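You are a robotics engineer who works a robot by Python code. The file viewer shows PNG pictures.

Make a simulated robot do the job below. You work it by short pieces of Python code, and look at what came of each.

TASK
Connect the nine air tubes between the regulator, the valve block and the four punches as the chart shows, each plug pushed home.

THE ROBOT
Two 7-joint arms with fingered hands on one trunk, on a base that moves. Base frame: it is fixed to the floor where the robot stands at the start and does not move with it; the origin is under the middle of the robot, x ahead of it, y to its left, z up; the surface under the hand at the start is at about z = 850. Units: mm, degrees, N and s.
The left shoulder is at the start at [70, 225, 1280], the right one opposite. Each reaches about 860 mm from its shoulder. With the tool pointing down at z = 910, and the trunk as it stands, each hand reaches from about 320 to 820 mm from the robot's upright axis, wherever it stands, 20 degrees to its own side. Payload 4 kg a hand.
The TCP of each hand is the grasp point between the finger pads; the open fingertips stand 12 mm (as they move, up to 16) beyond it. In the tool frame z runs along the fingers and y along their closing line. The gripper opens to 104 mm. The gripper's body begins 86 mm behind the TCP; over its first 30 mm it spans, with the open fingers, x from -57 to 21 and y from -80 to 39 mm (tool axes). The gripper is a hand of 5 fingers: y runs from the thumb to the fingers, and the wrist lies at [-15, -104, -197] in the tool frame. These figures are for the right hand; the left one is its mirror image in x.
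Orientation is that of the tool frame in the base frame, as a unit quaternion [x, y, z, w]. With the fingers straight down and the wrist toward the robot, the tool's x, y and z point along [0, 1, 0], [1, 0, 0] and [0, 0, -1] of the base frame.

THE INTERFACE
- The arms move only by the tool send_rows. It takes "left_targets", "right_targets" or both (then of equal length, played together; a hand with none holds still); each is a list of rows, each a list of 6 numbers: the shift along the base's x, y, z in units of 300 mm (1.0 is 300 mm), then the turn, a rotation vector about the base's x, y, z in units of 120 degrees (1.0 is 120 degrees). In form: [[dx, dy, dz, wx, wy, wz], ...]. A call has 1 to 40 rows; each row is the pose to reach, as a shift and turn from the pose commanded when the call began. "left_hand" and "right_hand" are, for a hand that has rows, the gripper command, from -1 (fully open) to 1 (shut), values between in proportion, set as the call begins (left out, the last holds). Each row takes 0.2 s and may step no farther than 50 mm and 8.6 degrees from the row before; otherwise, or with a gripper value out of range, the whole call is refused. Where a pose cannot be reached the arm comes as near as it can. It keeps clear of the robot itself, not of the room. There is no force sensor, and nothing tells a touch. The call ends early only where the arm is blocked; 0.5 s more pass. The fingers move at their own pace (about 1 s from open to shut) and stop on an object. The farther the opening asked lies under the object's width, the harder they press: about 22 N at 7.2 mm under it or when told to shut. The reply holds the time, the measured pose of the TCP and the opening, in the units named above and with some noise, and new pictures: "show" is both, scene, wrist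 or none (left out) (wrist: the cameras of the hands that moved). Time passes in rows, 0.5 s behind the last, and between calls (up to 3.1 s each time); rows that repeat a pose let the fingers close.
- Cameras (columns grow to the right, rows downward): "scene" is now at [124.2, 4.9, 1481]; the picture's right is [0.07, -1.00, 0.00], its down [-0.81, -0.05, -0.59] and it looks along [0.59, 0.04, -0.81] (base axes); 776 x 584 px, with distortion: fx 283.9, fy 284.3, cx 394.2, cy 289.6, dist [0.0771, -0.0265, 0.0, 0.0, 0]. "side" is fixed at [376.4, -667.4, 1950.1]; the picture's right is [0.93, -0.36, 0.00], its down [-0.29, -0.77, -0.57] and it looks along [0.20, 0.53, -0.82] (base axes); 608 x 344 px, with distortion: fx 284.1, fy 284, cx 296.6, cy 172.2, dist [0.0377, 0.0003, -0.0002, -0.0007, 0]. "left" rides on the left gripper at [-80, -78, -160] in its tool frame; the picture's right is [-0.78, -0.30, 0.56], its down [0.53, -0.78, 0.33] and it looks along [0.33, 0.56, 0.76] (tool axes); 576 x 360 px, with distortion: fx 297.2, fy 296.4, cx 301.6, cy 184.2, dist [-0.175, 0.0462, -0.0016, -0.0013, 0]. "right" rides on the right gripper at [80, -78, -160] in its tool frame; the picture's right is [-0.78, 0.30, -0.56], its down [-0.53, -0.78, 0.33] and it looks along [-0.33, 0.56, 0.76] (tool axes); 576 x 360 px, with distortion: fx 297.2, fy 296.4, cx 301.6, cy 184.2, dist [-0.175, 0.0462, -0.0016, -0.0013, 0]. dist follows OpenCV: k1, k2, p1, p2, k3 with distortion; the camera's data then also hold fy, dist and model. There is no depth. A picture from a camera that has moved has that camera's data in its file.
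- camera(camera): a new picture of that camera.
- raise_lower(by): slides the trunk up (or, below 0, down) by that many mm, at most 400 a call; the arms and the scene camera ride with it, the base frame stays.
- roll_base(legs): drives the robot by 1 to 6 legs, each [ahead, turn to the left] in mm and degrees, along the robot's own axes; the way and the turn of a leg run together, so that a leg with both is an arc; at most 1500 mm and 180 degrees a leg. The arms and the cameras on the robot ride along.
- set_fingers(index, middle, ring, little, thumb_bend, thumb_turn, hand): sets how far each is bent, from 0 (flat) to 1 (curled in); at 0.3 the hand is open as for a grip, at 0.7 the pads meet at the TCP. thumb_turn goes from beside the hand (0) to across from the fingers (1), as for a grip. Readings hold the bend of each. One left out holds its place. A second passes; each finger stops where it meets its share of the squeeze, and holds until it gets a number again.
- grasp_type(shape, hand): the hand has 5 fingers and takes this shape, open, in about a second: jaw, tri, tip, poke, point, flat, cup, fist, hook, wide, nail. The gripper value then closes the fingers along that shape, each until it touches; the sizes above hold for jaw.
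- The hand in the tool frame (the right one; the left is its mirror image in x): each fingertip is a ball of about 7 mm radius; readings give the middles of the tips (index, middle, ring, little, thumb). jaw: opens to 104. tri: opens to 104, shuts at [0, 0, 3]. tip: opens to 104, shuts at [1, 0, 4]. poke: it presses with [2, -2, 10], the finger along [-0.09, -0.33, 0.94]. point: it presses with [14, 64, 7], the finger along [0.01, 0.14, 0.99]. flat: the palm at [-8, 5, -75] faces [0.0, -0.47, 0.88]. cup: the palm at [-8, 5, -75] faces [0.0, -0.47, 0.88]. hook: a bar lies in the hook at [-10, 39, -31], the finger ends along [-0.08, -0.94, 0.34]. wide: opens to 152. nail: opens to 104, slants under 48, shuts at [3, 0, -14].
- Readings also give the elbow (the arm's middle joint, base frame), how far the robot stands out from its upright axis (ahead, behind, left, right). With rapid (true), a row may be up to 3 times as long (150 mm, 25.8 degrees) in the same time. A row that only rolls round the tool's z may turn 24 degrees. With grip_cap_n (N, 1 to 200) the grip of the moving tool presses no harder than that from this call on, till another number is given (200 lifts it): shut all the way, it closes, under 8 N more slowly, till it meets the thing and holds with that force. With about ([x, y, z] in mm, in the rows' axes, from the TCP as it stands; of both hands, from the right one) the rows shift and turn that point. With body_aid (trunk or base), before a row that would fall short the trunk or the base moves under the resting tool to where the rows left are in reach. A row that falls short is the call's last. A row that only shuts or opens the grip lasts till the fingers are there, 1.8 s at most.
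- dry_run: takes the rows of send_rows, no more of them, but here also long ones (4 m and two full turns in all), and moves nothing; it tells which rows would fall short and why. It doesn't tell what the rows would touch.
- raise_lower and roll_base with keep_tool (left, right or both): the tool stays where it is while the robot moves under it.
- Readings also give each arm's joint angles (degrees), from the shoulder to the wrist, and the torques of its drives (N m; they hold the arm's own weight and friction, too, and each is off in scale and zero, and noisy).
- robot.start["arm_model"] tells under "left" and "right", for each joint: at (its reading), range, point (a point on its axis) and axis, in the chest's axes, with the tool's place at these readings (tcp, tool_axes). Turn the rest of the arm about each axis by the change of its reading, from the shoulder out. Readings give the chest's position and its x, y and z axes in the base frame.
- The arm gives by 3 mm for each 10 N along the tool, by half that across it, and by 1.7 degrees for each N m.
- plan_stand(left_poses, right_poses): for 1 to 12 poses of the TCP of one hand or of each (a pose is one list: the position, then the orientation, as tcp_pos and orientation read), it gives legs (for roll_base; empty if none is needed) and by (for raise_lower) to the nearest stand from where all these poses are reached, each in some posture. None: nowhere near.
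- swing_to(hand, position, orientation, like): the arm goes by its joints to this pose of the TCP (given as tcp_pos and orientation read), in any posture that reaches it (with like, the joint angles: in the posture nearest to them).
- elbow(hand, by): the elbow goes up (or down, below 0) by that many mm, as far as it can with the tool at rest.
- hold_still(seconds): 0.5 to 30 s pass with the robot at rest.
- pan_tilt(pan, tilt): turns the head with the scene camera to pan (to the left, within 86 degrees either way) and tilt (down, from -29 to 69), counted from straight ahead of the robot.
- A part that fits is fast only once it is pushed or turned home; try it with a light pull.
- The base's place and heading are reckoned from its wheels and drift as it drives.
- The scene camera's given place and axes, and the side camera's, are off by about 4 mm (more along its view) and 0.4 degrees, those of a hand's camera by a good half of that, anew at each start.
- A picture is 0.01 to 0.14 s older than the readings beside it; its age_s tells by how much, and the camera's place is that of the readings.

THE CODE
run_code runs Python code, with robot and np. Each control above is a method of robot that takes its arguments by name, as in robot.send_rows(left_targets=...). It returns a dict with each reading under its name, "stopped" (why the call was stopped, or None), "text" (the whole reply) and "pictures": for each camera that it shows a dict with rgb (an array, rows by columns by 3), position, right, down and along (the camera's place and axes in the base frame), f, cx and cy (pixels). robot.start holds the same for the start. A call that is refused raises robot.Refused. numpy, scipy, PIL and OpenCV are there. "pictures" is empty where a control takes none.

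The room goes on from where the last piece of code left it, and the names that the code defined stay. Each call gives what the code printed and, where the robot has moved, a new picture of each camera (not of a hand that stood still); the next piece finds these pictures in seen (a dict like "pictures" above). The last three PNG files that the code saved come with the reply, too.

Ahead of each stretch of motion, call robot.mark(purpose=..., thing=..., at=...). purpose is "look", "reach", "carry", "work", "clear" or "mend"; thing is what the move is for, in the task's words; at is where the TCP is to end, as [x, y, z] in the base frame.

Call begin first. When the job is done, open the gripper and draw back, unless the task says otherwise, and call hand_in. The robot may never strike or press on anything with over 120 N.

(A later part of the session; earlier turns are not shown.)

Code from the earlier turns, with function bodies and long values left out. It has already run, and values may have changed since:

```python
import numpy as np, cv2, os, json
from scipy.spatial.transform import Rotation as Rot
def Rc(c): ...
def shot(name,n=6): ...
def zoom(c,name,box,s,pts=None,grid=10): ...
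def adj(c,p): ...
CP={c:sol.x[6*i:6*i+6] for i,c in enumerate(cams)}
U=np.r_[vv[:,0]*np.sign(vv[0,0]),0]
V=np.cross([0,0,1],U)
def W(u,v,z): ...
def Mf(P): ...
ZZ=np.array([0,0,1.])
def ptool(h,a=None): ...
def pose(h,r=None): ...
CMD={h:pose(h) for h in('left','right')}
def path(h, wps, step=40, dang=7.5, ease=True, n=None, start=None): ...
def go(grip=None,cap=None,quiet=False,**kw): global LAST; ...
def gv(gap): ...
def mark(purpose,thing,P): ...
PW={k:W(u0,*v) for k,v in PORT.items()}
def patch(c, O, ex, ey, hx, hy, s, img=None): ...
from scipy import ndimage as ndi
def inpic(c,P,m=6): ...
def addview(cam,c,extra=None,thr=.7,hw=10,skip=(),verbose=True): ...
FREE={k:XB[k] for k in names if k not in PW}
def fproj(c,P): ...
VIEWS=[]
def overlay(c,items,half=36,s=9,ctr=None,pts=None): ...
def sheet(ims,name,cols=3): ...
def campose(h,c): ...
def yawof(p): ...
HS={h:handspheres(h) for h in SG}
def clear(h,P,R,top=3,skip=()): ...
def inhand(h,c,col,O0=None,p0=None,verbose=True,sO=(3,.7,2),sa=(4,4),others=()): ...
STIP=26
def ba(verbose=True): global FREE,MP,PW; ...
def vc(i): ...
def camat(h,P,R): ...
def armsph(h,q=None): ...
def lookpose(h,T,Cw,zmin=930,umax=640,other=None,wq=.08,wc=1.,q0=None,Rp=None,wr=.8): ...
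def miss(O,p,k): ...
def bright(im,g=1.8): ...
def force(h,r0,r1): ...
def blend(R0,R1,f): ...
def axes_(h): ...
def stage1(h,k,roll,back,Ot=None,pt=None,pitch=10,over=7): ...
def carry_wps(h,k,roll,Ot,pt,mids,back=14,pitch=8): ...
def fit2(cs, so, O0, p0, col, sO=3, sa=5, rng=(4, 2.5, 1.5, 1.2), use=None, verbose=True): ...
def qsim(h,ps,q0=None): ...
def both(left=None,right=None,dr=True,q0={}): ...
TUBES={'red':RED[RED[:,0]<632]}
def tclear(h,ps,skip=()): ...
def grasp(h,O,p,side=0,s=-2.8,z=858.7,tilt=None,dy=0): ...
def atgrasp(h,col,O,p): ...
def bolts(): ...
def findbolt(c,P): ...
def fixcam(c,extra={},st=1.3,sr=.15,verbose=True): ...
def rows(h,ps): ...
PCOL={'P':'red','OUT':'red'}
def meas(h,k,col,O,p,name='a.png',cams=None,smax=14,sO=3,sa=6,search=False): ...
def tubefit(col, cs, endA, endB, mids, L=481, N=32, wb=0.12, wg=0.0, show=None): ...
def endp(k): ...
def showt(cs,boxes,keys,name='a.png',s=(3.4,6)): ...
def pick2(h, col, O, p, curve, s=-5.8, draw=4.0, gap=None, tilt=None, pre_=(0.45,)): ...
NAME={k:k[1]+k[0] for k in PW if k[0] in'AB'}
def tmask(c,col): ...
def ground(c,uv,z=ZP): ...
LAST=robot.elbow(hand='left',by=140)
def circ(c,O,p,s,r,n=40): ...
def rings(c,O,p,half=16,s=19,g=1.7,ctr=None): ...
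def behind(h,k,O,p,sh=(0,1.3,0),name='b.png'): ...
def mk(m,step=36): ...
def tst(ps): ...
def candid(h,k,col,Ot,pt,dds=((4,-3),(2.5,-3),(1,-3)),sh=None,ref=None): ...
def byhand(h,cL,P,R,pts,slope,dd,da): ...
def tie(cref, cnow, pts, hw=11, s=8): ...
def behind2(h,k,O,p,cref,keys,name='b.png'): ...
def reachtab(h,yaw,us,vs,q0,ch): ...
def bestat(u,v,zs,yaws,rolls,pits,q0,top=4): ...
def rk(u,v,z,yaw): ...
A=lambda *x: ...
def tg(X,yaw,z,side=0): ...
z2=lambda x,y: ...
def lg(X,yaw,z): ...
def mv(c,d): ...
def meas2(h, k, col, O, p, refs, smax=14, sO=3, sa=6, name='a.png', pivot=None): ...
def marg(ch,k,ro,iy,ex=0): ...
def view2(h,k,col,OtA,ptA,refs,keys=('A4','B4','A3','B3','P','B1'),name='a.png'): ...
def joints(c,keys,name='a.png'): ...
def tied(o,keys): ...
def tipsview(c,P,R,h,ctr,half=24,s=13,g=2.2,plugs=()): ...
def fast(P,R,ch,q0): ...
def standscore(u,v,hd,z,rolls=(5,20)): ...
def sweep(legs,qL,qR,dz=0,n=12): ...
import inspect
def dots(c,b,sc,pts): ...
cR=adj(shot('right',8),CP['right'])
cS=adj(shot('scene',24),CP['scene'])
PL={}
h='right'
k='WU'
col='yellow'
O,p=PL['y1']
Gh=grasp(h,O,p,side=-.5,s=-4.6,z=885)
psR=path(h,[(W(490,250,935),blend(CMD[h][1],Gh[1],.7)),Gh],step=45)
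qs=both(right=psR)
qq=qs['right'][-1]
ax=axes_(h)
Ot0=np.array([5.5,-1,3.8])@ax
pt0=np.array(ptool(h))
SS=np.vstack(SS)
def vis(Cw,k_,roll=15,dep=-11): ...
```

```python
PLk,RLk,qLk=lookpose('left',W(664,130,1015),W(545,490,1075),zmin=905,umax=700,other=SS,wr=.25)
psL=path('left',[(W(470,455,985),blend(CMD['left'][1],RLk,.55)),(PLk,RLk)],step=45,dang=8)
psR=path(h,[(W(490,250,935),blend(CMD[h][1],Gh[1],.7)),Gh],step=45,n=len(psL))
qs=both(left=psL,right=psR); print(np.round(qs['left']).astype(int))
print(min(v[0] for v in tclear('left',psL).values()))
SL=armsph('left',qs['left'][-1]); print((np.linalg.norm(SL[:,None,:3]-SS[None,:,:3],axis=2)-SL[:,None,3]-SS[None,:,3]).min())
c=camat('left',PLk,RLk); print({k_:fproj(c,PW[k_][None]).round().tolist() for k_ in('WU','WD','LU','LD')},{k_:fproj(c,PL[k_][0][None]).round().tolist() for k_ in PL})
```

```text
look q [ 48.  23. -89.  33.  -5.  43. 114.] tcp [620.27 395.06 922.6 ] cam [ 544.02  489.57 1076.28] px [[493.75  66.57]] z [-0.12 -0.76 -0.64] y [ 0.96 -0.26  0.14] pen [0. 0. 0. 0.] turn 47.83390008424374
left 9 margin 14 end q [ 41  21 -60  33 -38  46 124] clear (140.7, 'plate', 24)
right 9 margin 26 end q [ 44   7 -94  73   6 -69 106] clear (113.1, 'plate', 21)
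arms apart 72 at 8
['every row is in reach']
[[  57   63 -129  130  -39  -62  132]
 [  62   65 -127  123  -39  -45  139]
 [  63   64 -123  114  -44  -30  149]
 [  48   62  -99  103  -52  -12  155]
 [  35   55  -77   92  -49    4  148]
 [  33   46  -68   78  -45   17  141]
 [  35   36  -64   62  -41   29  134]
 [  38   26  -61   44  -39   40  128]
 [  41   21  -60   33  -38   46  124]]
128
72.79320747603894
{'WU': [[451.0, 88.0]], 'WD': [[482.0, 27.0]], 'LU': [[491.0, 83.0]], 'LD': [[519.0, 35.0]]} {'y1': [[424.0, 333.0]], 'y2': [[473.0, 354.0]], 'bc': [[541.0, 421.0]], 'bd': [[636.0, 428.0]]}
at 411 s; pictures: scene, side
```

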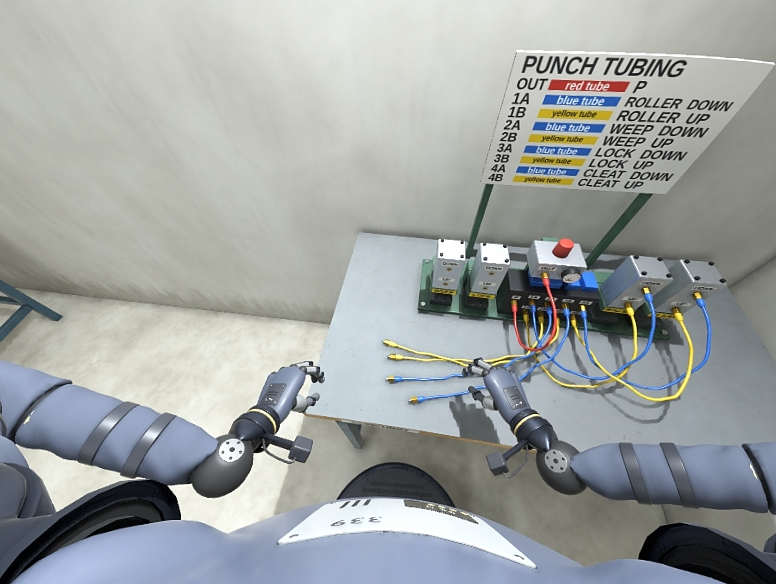

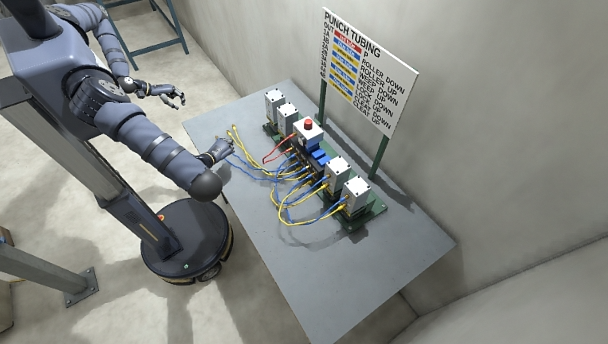

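```python
PLk,RLk,qLk=lookpose('left',W(664,135,1065),W(540,480,1080),zmin=905,umax=700,other=SS,wr=.25)
psL=path('left',[(W(470,455,985),blend(CMD['left'][1],RLk,.55)),(PLk,RLk)],step=45,dang=8)
psR=path(h,[(W(490,250,935),blend(CMD[h][1],Gh[1],.7)),Gh],step=45,n=len(psL))
qs=both(left=psL,right=psR); print(np.round(qs['left']).astype(int))
SL=armsph('left',qs['left'][-1]); print((np.linalg.norm(SL[:,None,:3]-SS[None,:,:3],axis=2)-SL[:,None,3]-SS[None,:,3]).min())
c=camat('left',PLk,RLk); print({k_:fproj(c,PW[k_][None]).round().tolist() for k_ in('WU','WD','LU','LD')},{k_:fproj(c,PL[k_][0][None]).round().tolist() for k_ in PL})
```

```text
look q [ 46.  22. -83.  35.  -2.  44. 109.] tcp [629.32 373.19 943.92] cam [ 539.08  479.67 1081.34] px [[493.74  66.53]] z [-0.05 -0.82 -0.57] y [ 0.95 -0.23  0.24] pen [0. 0. 0. 0.] turn 52.81944150060059
left 9 margin 14 end q [ 36  18 -46  35 -45  48 122] clear (132.9, 'plate', 25)
right 9 margin 26 end q [ 44   7 -94  73   6 -69 106] clear (113.1, 'plate', 21)
arms apart 62 at 8
['every row is in reach']
[[  57   64 -129  130  -40  -62  133]
 [  61   65 -127  122  -44  -45  142]
 [  57   65 -117  113  -53  -30  155]
 [  25   61  -72  102  -61   -5  155]
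 [  19   51  -56   90  -55   11  144]
 [  22   41  -51   77  -51   23  138]
 [  27   32  -49   61  -48   34  132]
 [  33   22  -47   44  -46   43  125]
 [  36   18  -46   35  -45   48  122]]
63.380754489655075
{'WU': [[433.0, 130.0]], 'WD': [[460.0, 72.0]], 'LU': [[473.0, 125.0]], 'LD': [[497.0, 79.0]]} {'y1': [[405.0, 379.0]], 'y2': [[457.0, 403.0]], 'bc': [[544.0, 497.0]], 'bd': [[671.0, 524.0]]}
at 411 s; pictures: scene, side
```

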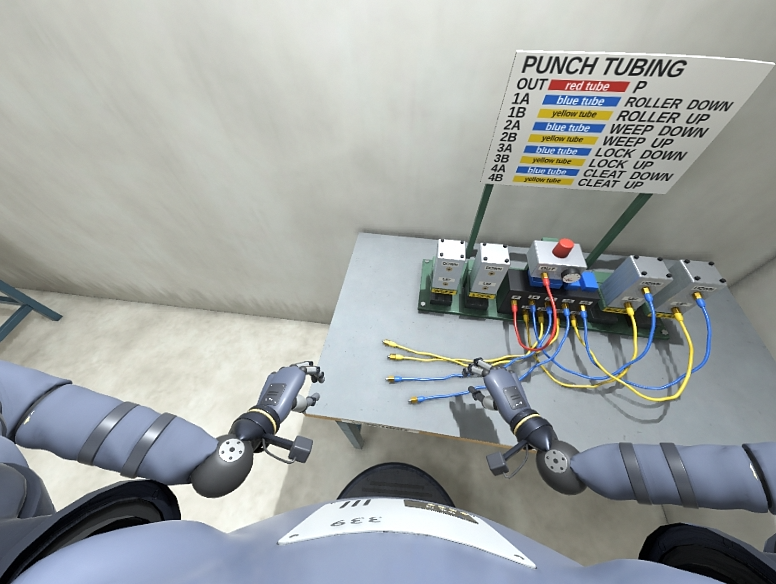

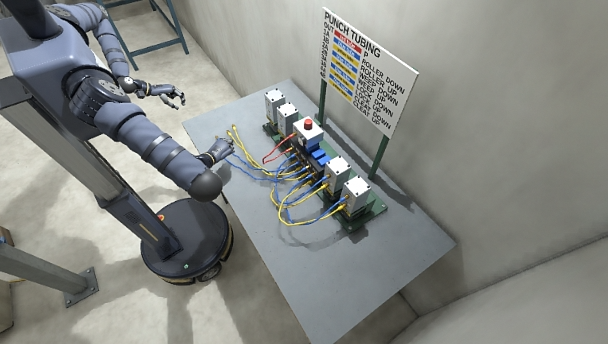

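```python
mark('reach','yellow tube: WEEP UP',grasp(h,O,p,side=-7,s=-4.6,z=861.2)[0])
go(left=psL,right=psR,grip={'right':gv(20)})
O,p=atgrasp(h,col,O,p)
```

```text
left: uvz [628.38 370.44 945.7 ] err [-0.94 -2.75  1.78] rot [-0.4  -0.05  0.15] gap 19.7 q [34, 15, -34, 36, -58, 50, 125] chest z 1435.4
right: uvz [530.61 320.6  882.7 ] err [ 3.04  1.99 -2.3 ] rot [-0.3  -0.05 -0.23] gap 19.2 q [43, 6, -94, 72, 5, -69, 106] chest z 1435.4
plug [530.85 324.01 858.36] yaw 78.8 in hand [ 4.4  -2.09 24.35] [ 2.08 -0.27] tips z [np.float64(879.9), np.float64(877.5), np.float64(879.9)]
at 415 s; pictures: scene, right, left, side, a.png
```

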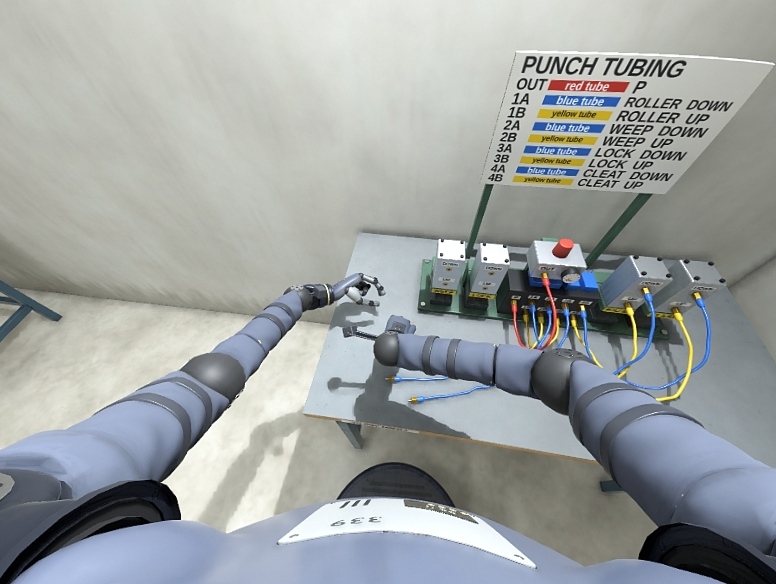

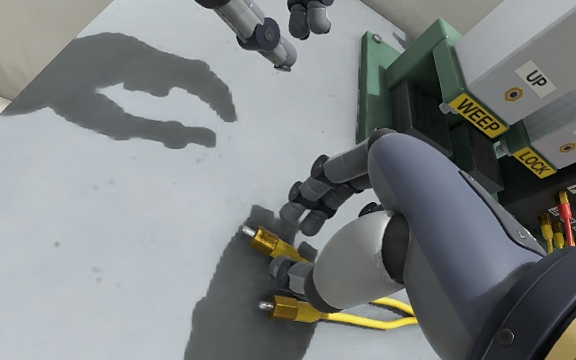

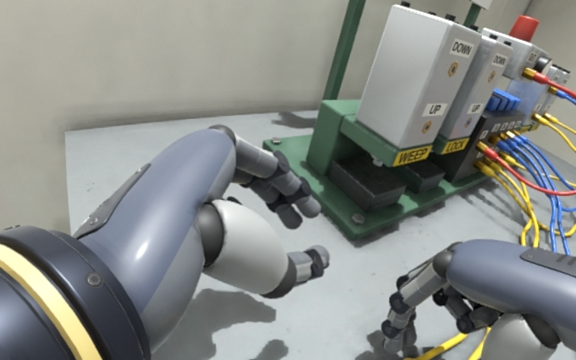

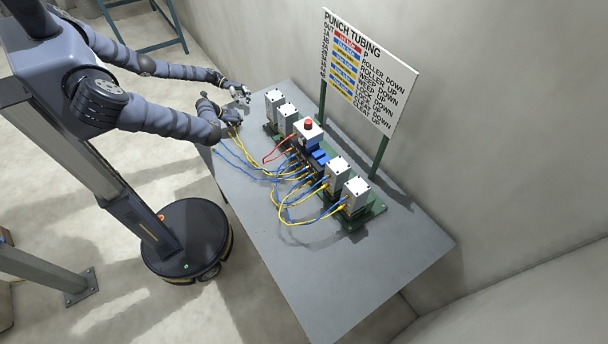

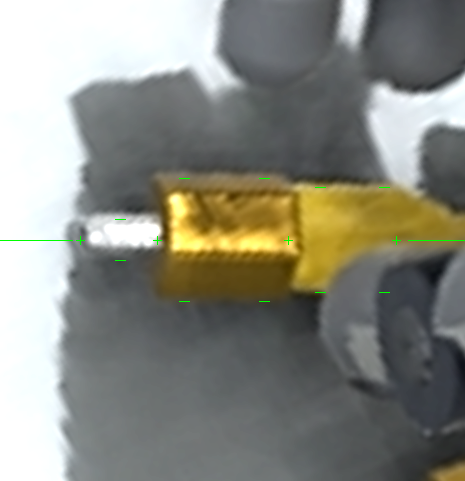

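```python
for hh in('left','right'):
    P,R=campose(hh,shot(hh,3)); print(hh,Mf(P-CMD[hh][0]),np.degrees(Mf(Rot.from_matrix(R@CMD[hh][1].T).as_rotvec())))
O,p=atgrasp(h,col,O,p)
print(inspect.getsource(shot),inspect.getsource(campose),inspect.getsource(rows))
```

```text
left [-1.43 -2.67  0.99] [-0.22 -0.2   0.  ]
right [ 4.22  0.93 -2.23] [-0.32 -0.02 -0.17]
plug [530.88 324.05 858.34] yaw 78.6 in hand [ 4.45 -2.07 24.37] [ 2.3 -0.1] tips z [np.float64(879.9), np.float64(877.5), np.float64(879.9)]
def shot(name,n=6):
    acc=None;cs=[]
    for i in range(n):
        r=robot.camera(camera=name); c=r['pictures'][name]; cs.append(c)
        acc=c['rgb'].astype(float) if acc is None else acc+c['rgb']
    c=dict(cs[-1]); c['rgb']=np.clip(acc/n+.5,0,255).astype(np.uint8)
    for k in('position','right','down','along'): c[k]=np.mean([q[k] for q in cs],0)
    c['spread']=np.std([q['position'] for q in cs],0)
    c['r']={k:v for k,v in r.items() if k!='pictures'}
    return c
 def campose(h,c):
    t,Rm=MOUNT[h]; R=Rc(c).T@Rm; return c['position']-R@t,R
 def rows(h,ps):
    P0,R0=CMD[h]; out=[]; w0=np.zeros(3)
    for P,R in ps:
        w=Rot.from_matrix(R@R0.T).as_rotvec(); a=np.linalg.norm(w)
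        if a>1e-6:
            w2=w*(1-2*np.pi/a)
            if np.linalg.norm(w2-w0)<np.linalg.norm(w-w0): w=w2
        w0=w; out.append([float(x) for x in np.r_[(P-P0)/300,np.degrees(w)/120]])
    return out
at 415 s; pictures: a.png
```

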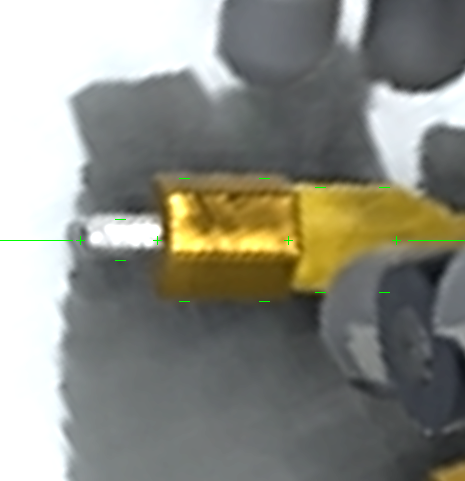

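```python
for hh in('left','right'):
    c=shot(hh,20); P,R=campose(hh,c); print(hh,Mf(P-CMD[hh][0]),np.degrees(Mf(Rot.from_matrix(R@CMD[hh][1].T).as_rotvec())),c['spread'])
    Ps=[robot.camera(camera=hh)[hh+'_tcp_pos'] for i in range(8)]; print(Mf(np.mean(Ps,0)-CMD[hh][0]),np.std(Ps,0))
```

```text
left [-1.43 -2.67  0.99] [-0.22 -0.2   0.  ] [0. 0. 0.]
Traceback (most recent call last):
  File "code363", line 3, in <module>
    Ps=[robot.camera(camera=hh)[hh+'_tcp_pos'] for i in range(8)]; print(Mf(np.mean(Ps,0)-CMD[hh][0]),np.std(Ps,0))
        ~~~~~~~~~~~~~~~~~~~~~~~^^^^^^^^^^^^^^^
KeyError: 'left_tcp_pos'
at 415 s; pictures: none, as the robot has not moved
```

```python
def absorb(hh):
    P,R=campose(hh,shot(hh,1)); P2,R2=pose(hh); CMD[hh]=((P+P2)/2,blend(R,R2,.5))
for hh in('left','right'): absorb(hh)
O=O-.7*p
G=grasp(h,O,p,side=-7,s=-4.6,z=861.2); print(tclear(h,[G],skip=('y1',)))
O2,p2=PL['y2']; C=(G[0]+HS[h][:,:3]@G[1].T); print('to other plug',min((np.linalg.norm(C-(O2+s*p2),axis=1)-HS[h][:,3]-7.5).min() for s in range(-20,20,4)))
G2,Ot,pt=pick2(h,col,O,p,[(-.5,869),(-4,864.5),(-7,861.2)],s=-4.6,draw=3.5)
```

```text
{'red': (267, 0), 'y3': (328, 0), 'bb': (326, 0), 'y4': (454, 0), 'ba': (447, 0), 'y2': (39, 0), 'bc': (75, 0), 'bd': (139, 0)}
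to other plug 4.147099607985833
right: uvz [520.66 318.54 862.5 ] err [-2.09 -1.01  1.3 ] rot [0.32 0.02 0.06] gap 19.1 q [41, 5, -94, 69, 3, -68, 108] chest z 1435.4
right: uvz [514.85 319.61 862.  ] err [-4.47 -0.64  0.86] rot [0.32 0.02 0.06] gap 10.6 q [40, 5, -94, 69, 2, -69, 109] chest z 1435.3
[0.67, 0.67, 0.97, 0.98, 0.67, 1.0] [[9.0, 12.8, 3.7], [-9.8, 11.1, 2.9], [-24.8, -6.4, -58.0], [-36.2, -8.1, -65.2], [0.2, -10.7, 1.9]]
plug [517.49 326.07 860.14] yaw 84.2 pitch -0.1 x [ 2.23 -2.32  0.07 -5.53  0.19  0.07] sd [0.19 0.23 0.49 0.68 0.9 ] n [29] cost 31.7
right in hand (p,y,d): joint [ 5.83 -2.32  3.57] dir deg [-5.5   0.19] | index [ 9.34 12.8   2.74] middle [-9.44 11.1   3.91] thumb [  0.4  -10.7    1.87]
at 417 s; pictures: scene, right, side, a.png
```

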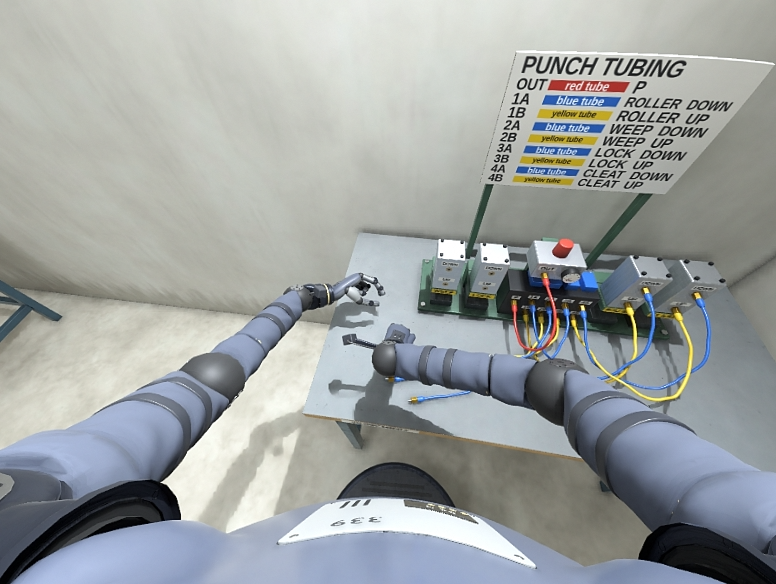

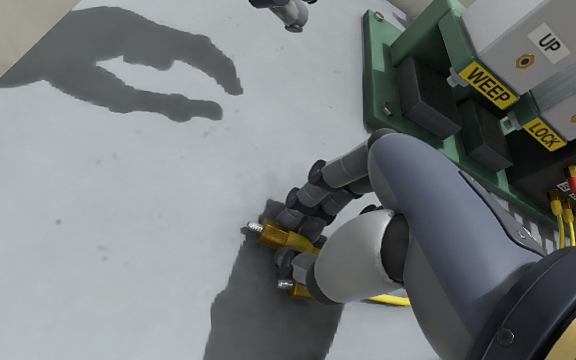

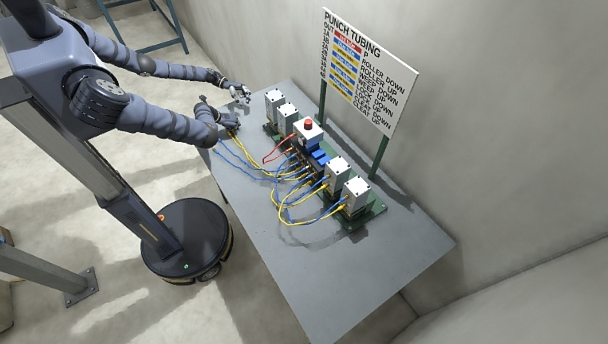

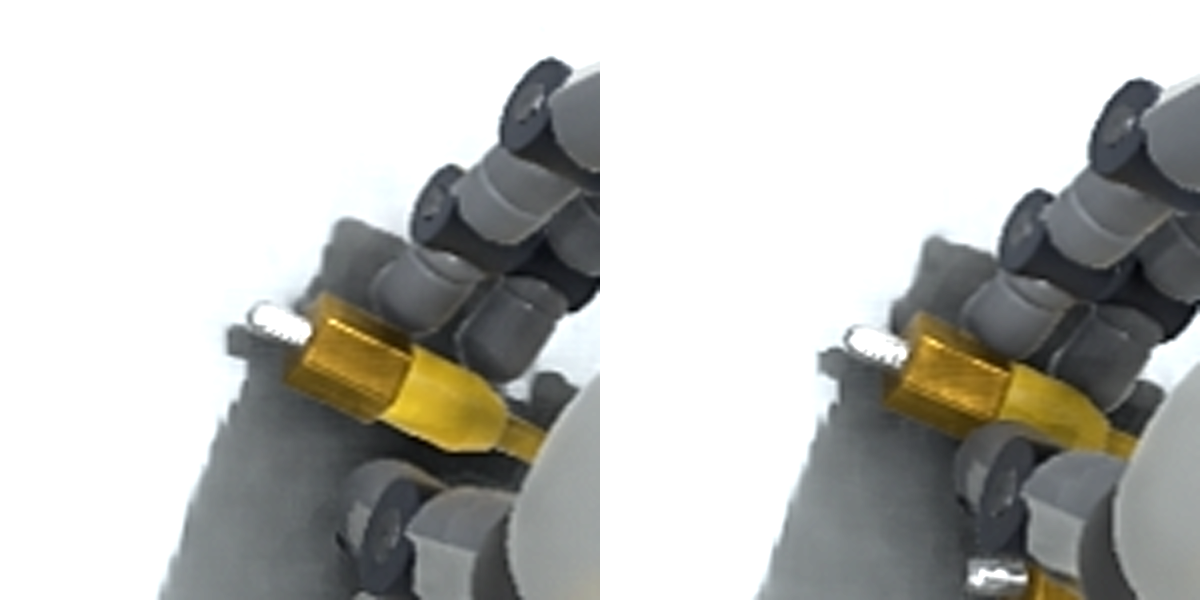

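```python
CMD[h]=(CMD[h][0]+W(-2.5,-.8,.8),CMD[h][1])
P0,R0=CMD[h]
lift=[(P0+W(0,-.5,6),R0),(P0+W(0,-2,15),R0)]
wp=carry_wps(h,k,15,Ot,pt,[(521,308,895,78,0,2),(545,255,940,48,7,4),(596,196,975,10,14,4)],back=17,pitch=3)
ps=lift+path(h,wp,step=32,dang=7.5,start=lift[-1])
qs=both(right=ps); print(tclear(h,ps[2:],skip=('y1',))); print([clear(h,*q,top=2) for q in ps[-3:]])
B=Mf(PW['B2'])-[37,0,0]; print([round(np.linalg.norm(Mf(P+R@(Ot-21*pt))-B)) for P,R in ps]); print(np.round(qs['right'][-1]))
```

```text
right 15 margin 16 end q [ 56  12 -76  65  42 -97 154] clear (34.2, 'W', 33)
arms apart 72 at 1
['every row is in reach']
{'red': (161, 12), 'y3': (223, 12), 'bb': (202, 12), 'y4': (342, 12), 'ba': (331, 12), 'y2': (38, 0), 'bc': (79, 0), 'bd': (141, 0)}
[[(61.2, 'W', 0), (77.1, 'L', 20)], [(45.2, 'W', 33), (57.5, 'L', 20)], [(34.2, 'W', 33), (48.6, 'L', 16)]]
[431, 429, 419, 404, 391, 381, 370, 360, 350, 340, 330, 321, 313, 306, 303]
[ 56.  12. -76.  65.  42. -97. 154.]
at 417 s; pictures: scene, side
```

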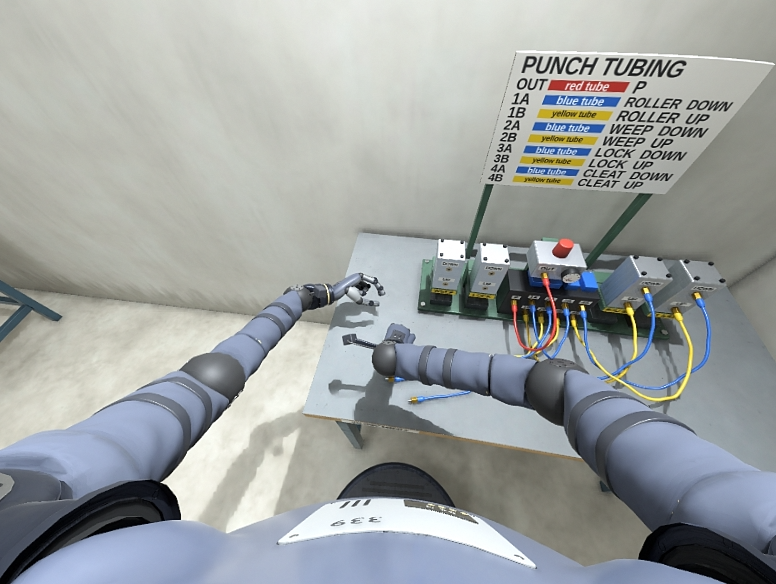

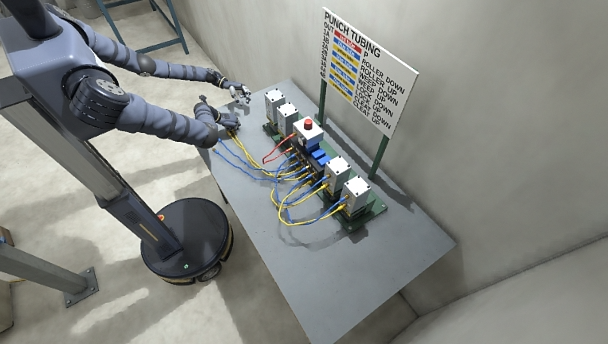

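```python
iL=addview('left',shot('left',12),hw=6); ba(True); cv=vc(iL); print({k_:e.round(2).tolist() for k_,e in VIEWS[iL]['e'].items()})
wp=carry_wps(h,k,15,Ot,pt,[(521,308,895,78,0,2),(545,255,940,48,7,4),(596,196,975,10,14,4)],back=17,pitch=3)
ps=lift+path(h,wp,step=32,dang=7.5,start=lift[-1])
mark('carry','yellow tube: WEEP UP',ps[-1][0]); go(right=ps); r0=LAST
Ot,pt,O,p=inhand(h,shot(h,5),col,Ot,pt)
O,p=meas(h,k,col,O,p,smax=26)
```

```text
left 4 {'WD': [0.1, 0.4], 'WU': [0.2, 0.1], 'LD': [0.3, 0.4], 'LU': [0.3, 0.2]}
rms 0.48 MP [ 675.46   13.49  -64.07   44.    950.82  898.87  -20.12  940.71  -50.05 1067.47] EP [array([6.71, 8.16, 0.73])] L [ 0.44  2.99 -3.22 -0.17  0.11  0.2 ] R [ 0.95 -0.49  4.67  0.05  0.2   0.2 ] last [ 0.07  0.09  0.09 -0.01  0.01  0.01]
{'WD': [-0.04, 0.1], 'WU': [0.01, -0.11], 'LD': [0.04, 0.1], 'LU': [0.02, -0.06]}
right: uvz [625.15 180.98 986.5 ] err [-1.07  1.63  0.51] rot [ 0.06 -0.47  0.29] gap 9.3 q [46, 8, -56, 66, 21, -104, 144] chest z 1435.3
plug [631.43 180.97 984.36] yaw 0.7 pitch 2.5 x [ 0.17  0.1  -0.42 -0.21  1.05  0.06] sd [0.33 0.52 1.18 0.91 1.8 ] n [28] cost 16.7
right in hand (p,y,d): joint [ 6.01 -2.22  3.15] dir deg [-5.71  1.24] | index [ 8.2  11.3   2.46] middle [-9.78 10.6   4.55] thumb [ -0.09 -10.8    2.93]
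tip-port [-17.83  -0.54  -0.45] miss [-0.3  1.1] yaw 0.8 pitch 4.8 
 in hand [ 6.17 -1.95  4.52] [-8.73 -0.26  4.78] true-cmd [-1.13 -0.79  0.59] (0, 1) F [0. 0. 0.] [[8.2, 11.3, 2.5], [-9.8, 10.6, 4.5], [-0.1, -10.8, 2.9]]
at 420 s; pictures: scene, right, side, a.png
```

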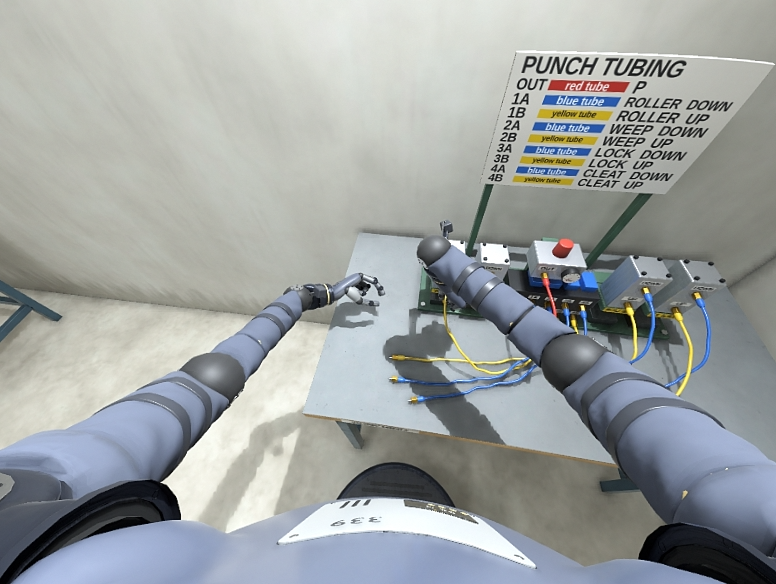

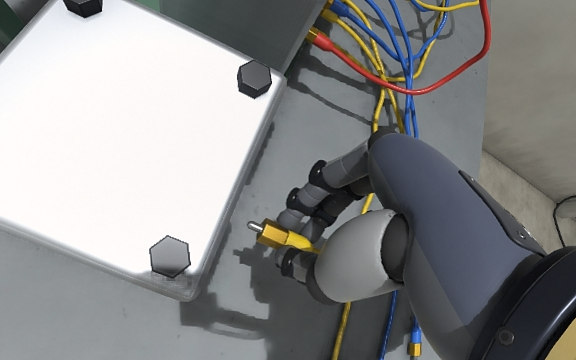

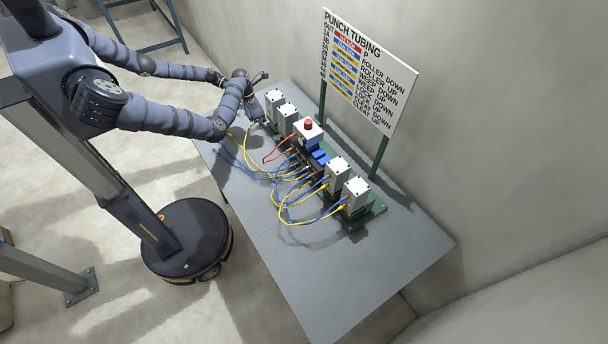

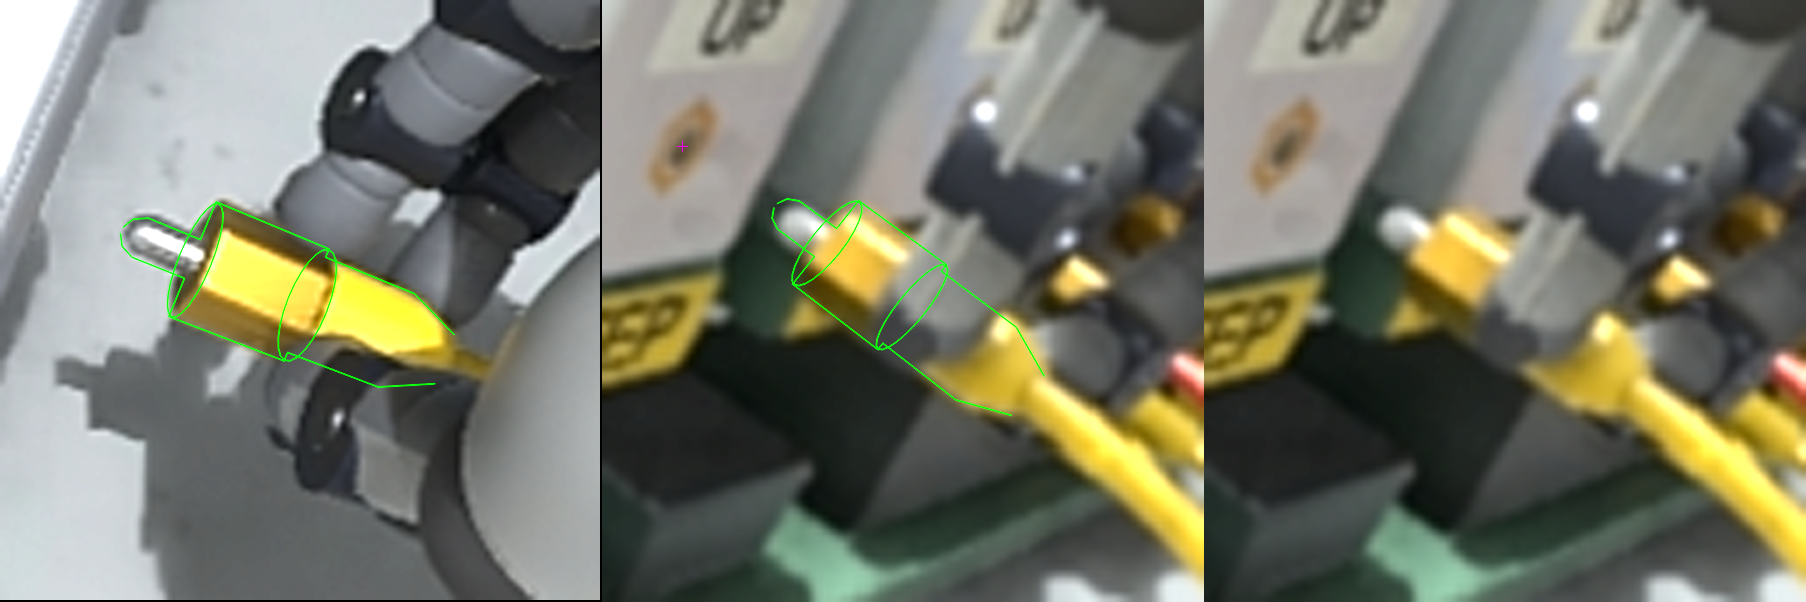

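```python
cR=adj(shot('right',8),CP['right']); cF,n=fixcam(cR,st=2,sr=.2); cL=adj(shot('left',10),CP['left']); cD=adj(shot('side',20),CP['side']); cS=adj(shot('scene',16),CP['scene'])
def lab(c,b,sc,keys,g=1.3):
    im=np.ascontiguousarray(bright(zoom(c,None,b,sc,grid=0),g))
    for k_ in keys:
        q=fproj(c,(PW[k_]-30*U)[None])[0]; cv2.putText(im,k_,(int((q[0]-b[0]+.5)*sc),int((q[1]-b[1]+.5)*sc)),0,.6,(255,0,255),2)
    return im
sheet([lab(cR,(300,0,500,160),5,['B1','B2','B3','A1','A2','A3'],1.6),lab(cD,(230,115,330,200),8,['B1','B2','B3'],1.1)],'b.png',2)
```

```text
at 420 s; pictures: b.png
```

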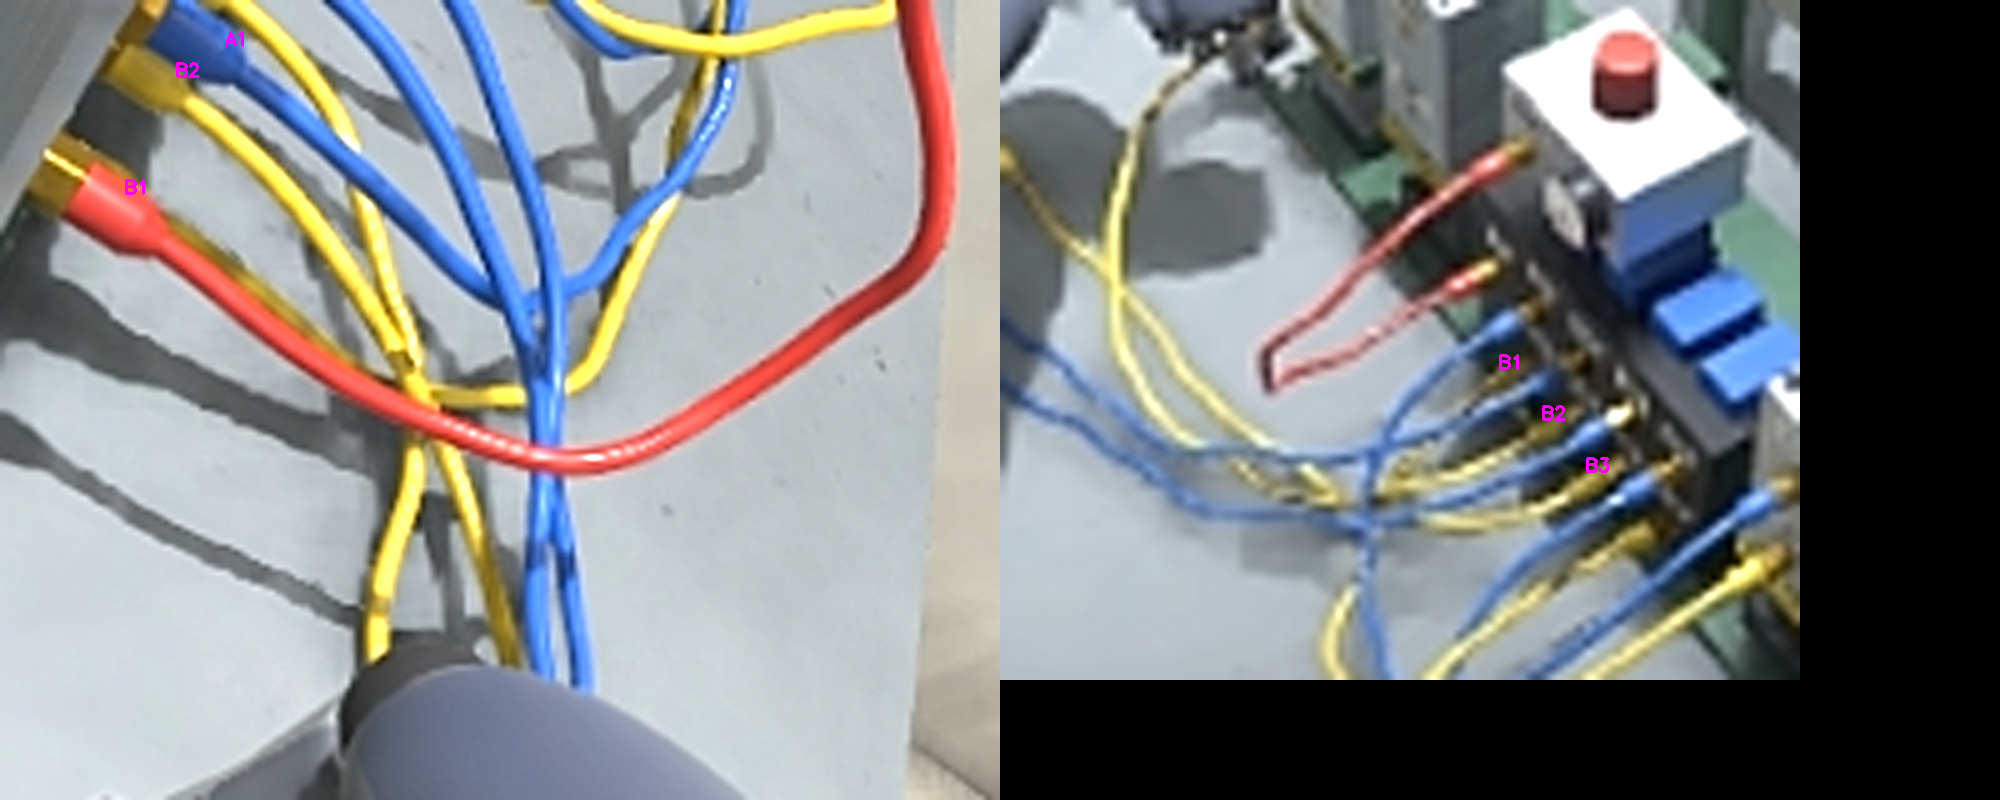

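```python
cR=adj(shot('right',16),CP['right']); cL=adj(shot('left',20),CP['left'])
sheet([zoom(cR,None,(355,45,415,115),13,grid=0),bright(zoom(cL,None,(470,120,576,330),4.4,grid=0),1.1)],'b.png',2)
for k_,P in bolts().items():
    if k_[0]=='w': print(k_,fproj(cR,P[None]).round(1),np.linalg.norm(P-cR['position']).round(),findbolt(cR,P))
```

```text
wFL [[167.9 251.2]] 75.0 None
wFR [[251.8  76.6]] 89.0 None
wBL [[-58.  157.7]] 94.0 None
wBR [[82.2 -5.7]] 106.0 None
at 420 s; pictures: b.png
```

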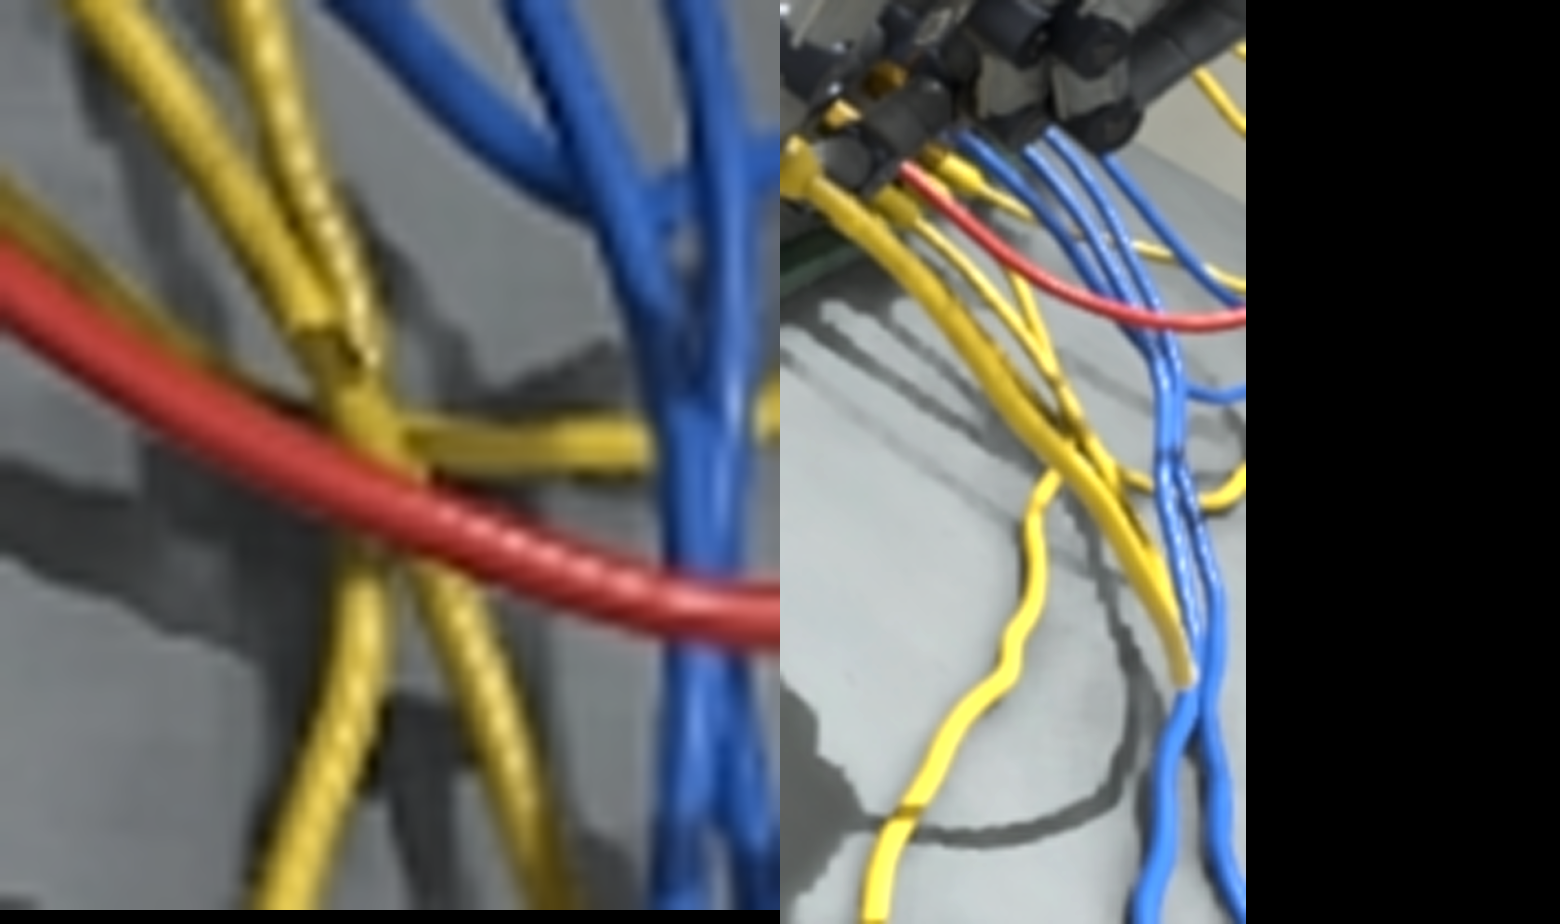

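```python
def boltpatch(c,keys,name='b.png',s=16):
    ims=[]
    for k_ in keys:
        P=bolts()[k_]; im=np.ascontiguousarray(patch(c,P,-V,-U,12,12,s)).astype(np.uint8)
        cv2.circle(im,(12*s,12*s),int(5*s),(255,0,255),1); cv2.drawMarker(im,(12*s,12*s),(255,0,255),0,10,1); ims.append(im)
    sheet(ims,name,len(ims))
boltpatch(cR,['wFL','wFR']); print(Mf(cR['position']),Mf(bolts()['wFL']),Mf(FREE['wFL']),Mf(bolts()['wFR']),Mf(FREE['wFR']))
```

```text
[ 682.1   204.14 1167.25] [ 686.69  208.04 1092.3 ] [ 685.56  208.04 1092.66] [ 686.69  155.94 1092.3 ] [ 686.32  156.24 1092.14]
at 420 s; pictures: b.png
```

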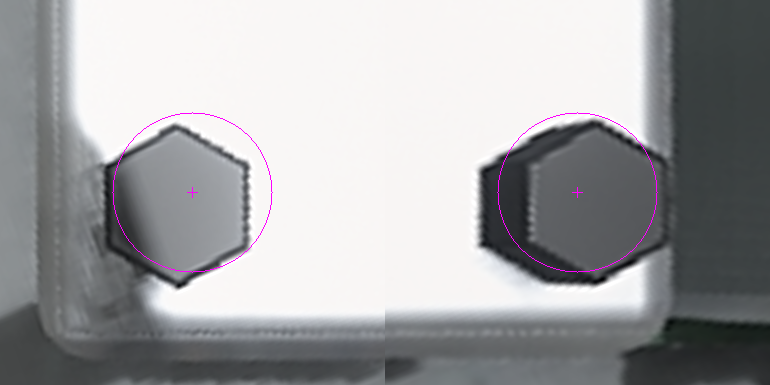

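```python
from scipy.spatial import ConvexHull
findbolt0=findbolt
def findbolt(c,P,rng=3.):
    D=np.linalg.norm(P-c['position']); uv=fproj(c,P[None])[0]; pp=c['f']/D; r=5*pp
    if not(inpic(c,P) and r<uv[0]<c['rgb'].shape[1]-r and r<uv[1]<c['rgb'].shape[0]-r) or c['position'][2]<P[2]+15: return None
    X=np.array([P+5.0*(np.cos(a)*U+np.sin(a)*V)+z*ZZ for a in np.radians(np.arange(6)*60) for z in(-2.3,2.3)]); q=fproj(c,X); q=q[ConvexHull(q).vertices]; pts=[];nr=[]
    for a,b in zip(q,np.roll(q,-1,0)):
        L=np.linalg.norm(b-a); n=np.array([b[1]-a[1],a[0]-b[0]])/L; n*=np.sign(n@(a-q.mean(0)))
        for t in (np.arange(max(1,int(L)))+.5)/max(1,int(L)): pts.append(a+t*(b-a)); nr.append(n)
    pts=np.array(pts); nr=np.array(nr); g=ndi.gaussian_filter(c['rgb'].astype(float).mean(-1),.6)
    def sc(d):
        a=pts+d+1.2*nr; b=pts+d-1.2*nr; return np.mean(np.clip(ndi.map_coordinates(g,a.T[::-1],order=1)-ndi.map_coordinates(g,b.T[::-1],order=1),-20,120))
    G=[np.array([x,y]) for x in np.arange(-rng*pp,rng*pp,1) for y in np.arange(-rng*pp,rng*pp,1)]; d=max(G,key=sc)
    G=[d+np.array([x,y]) for x in np.arange(-1,1.01,.2) for y in np.arange(-1,1.01,.2)]; d=max(G,key=sc)
    return uv+d if sc(d)>35 else None
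def meas3(h,k,col,O,p,smax=14,sO=3,sa=6,name='a.png',pivot=None):
    # own camera tied to the punch bolts, other camera tied to its reference picture
    o='left' if h=='right' else 'right'; cr=shot(h,8); c0=adj(cr,CP[h]); c1,n=fixcam(c0,st=2,sr=.12,verbose=False); cL=still(o)
    Pc,Rc_=campose(h,cr); Q=Rc(c1).T@Rc(c0); Pt=c1['position']+Q@(Pc-c0['position']); Rt=Q@Rc_
    O3,p3,Os=fit2([c1,cL],[.4,.4],O,p,col,sO,sa,(4,2.5,1.5,1.2),[lambda s:s<smax+3,lambda s:s<smax],verbose=False,pivot=pivot); m,t=miss(O3,p3,k)
    print('tip-port',Mf(O3+p3*STIP-PW[k]).round(1),'miss',m.round(1),'yaw %.1f pitch %.1f'%(yawof(p3),np.degrees(np.arcsin(p3[2]))),'\n in hand',(axes_(h)@Rt.T@(O3-Pt)).round(1),(axes_(h)@Rt.T@(O3-15*p3-Pt)).round(1),'true-cmd',Mf(Pt-CMD[h][0]).round(1),'cam',Mf(c1['position']-c0['position']).round(1),n,'F',force(h,r0,LAST).round(1),[(axes_(h)@np.array(LAST[h+'_fingertips'][i])).round(1).tolist() for i in(0,1,4)])
    sheet([bright(overlay(c1,[(O3,p3)],half=50,s=6,pts=[PW[k]]),1.3),bright(overlay(cL,[(O3,p3)],half=30,s=10,pts=[PW[k]]),1.3),bright(overlay(cL,[],half=30,s=10,ctr=O3),1.3)],name,3)
    return O3,p3
STILLBOX=[(385,10,450,110),(395,135,440,170),(330,100,400,215)]
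def still(o,n=12,verbose=True):
    # the watching camera stands still: keep the reference pose, turned by the picture's shift on fixed parts
    cN=shot(o,n); g0=cv['rgb'].astype(np.float32).mean(-1); g1=cN['rgb'].astype(np.float32).mean(-1); ds=[]
    for x0,y0,x1,y1 in STILLBOX:
        Wm=np.array([[1,0,x0],[0,1,y0]],np.float32)
        try: cc,Wm=cv2.findTransformECC(g0[y0:y1,x0:x1].copy(),g1,Wm,cv2.MOTION_TRANSLATION,(3,60,1e-5),None,3); ds.append((Wm[0,2]-x0,Wm[1,2]-y0,cc))
        except cv2.error: pass
    ds=np.array(ds); d=np.median(ds[ds[:,2]>.95][:,:2],0) if (ds[:,2]>.95).any() else np.zeros(2)
    if verbose: print('still',ds.round(2).tolist())
    c=dict(cv); c['rgb']=cN['rgb']; c['cx']=cv['cx']+d[0]; c['cy']=cv['cy']+d[1]; return c
print(cv.keys())
cF,n=fixcam(cR,st=2,sr=.12)
O,p=meas3(h,k,col,O,p,smax=26)
```

```text
dict_keys(['position', 'right', 'down', 'along', 'f', 'cx', 'cy', 'fy', 'dist', 'model', 'age_s', 'rgb', 'spread', 'r', '_R'])
bolts ['wFL', 'wFR'] before [[-2.3, -4.7], [-2.0, -1.8]] shift [ 0.86 -0.72 -0.7 ] [-0.   -0.    0.01]
still [[0.25, 0.0, 0.97], [0.05, -0.06, 0.99], [0.04, -0.19, 1.0]]
tip-port [-17.4  -1.5  -1.2] miss [-1.2  0.2] yaw 0.8 pitch 4.6 
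 in hand [ 5.7 -1.8  4.3] [-9.2 -0.1  4.5] true-cmd [-0.2 -1.5 -0.2] cam [ 0.9 -0.7 -0.7] 2 F [0. 0. 0.] [[8.2, 11.3, 2.5], [-9.8, 10.6, 4.5], [-0.1, -10.8, 2.9]]
at 420 s; pictures: a.png
```

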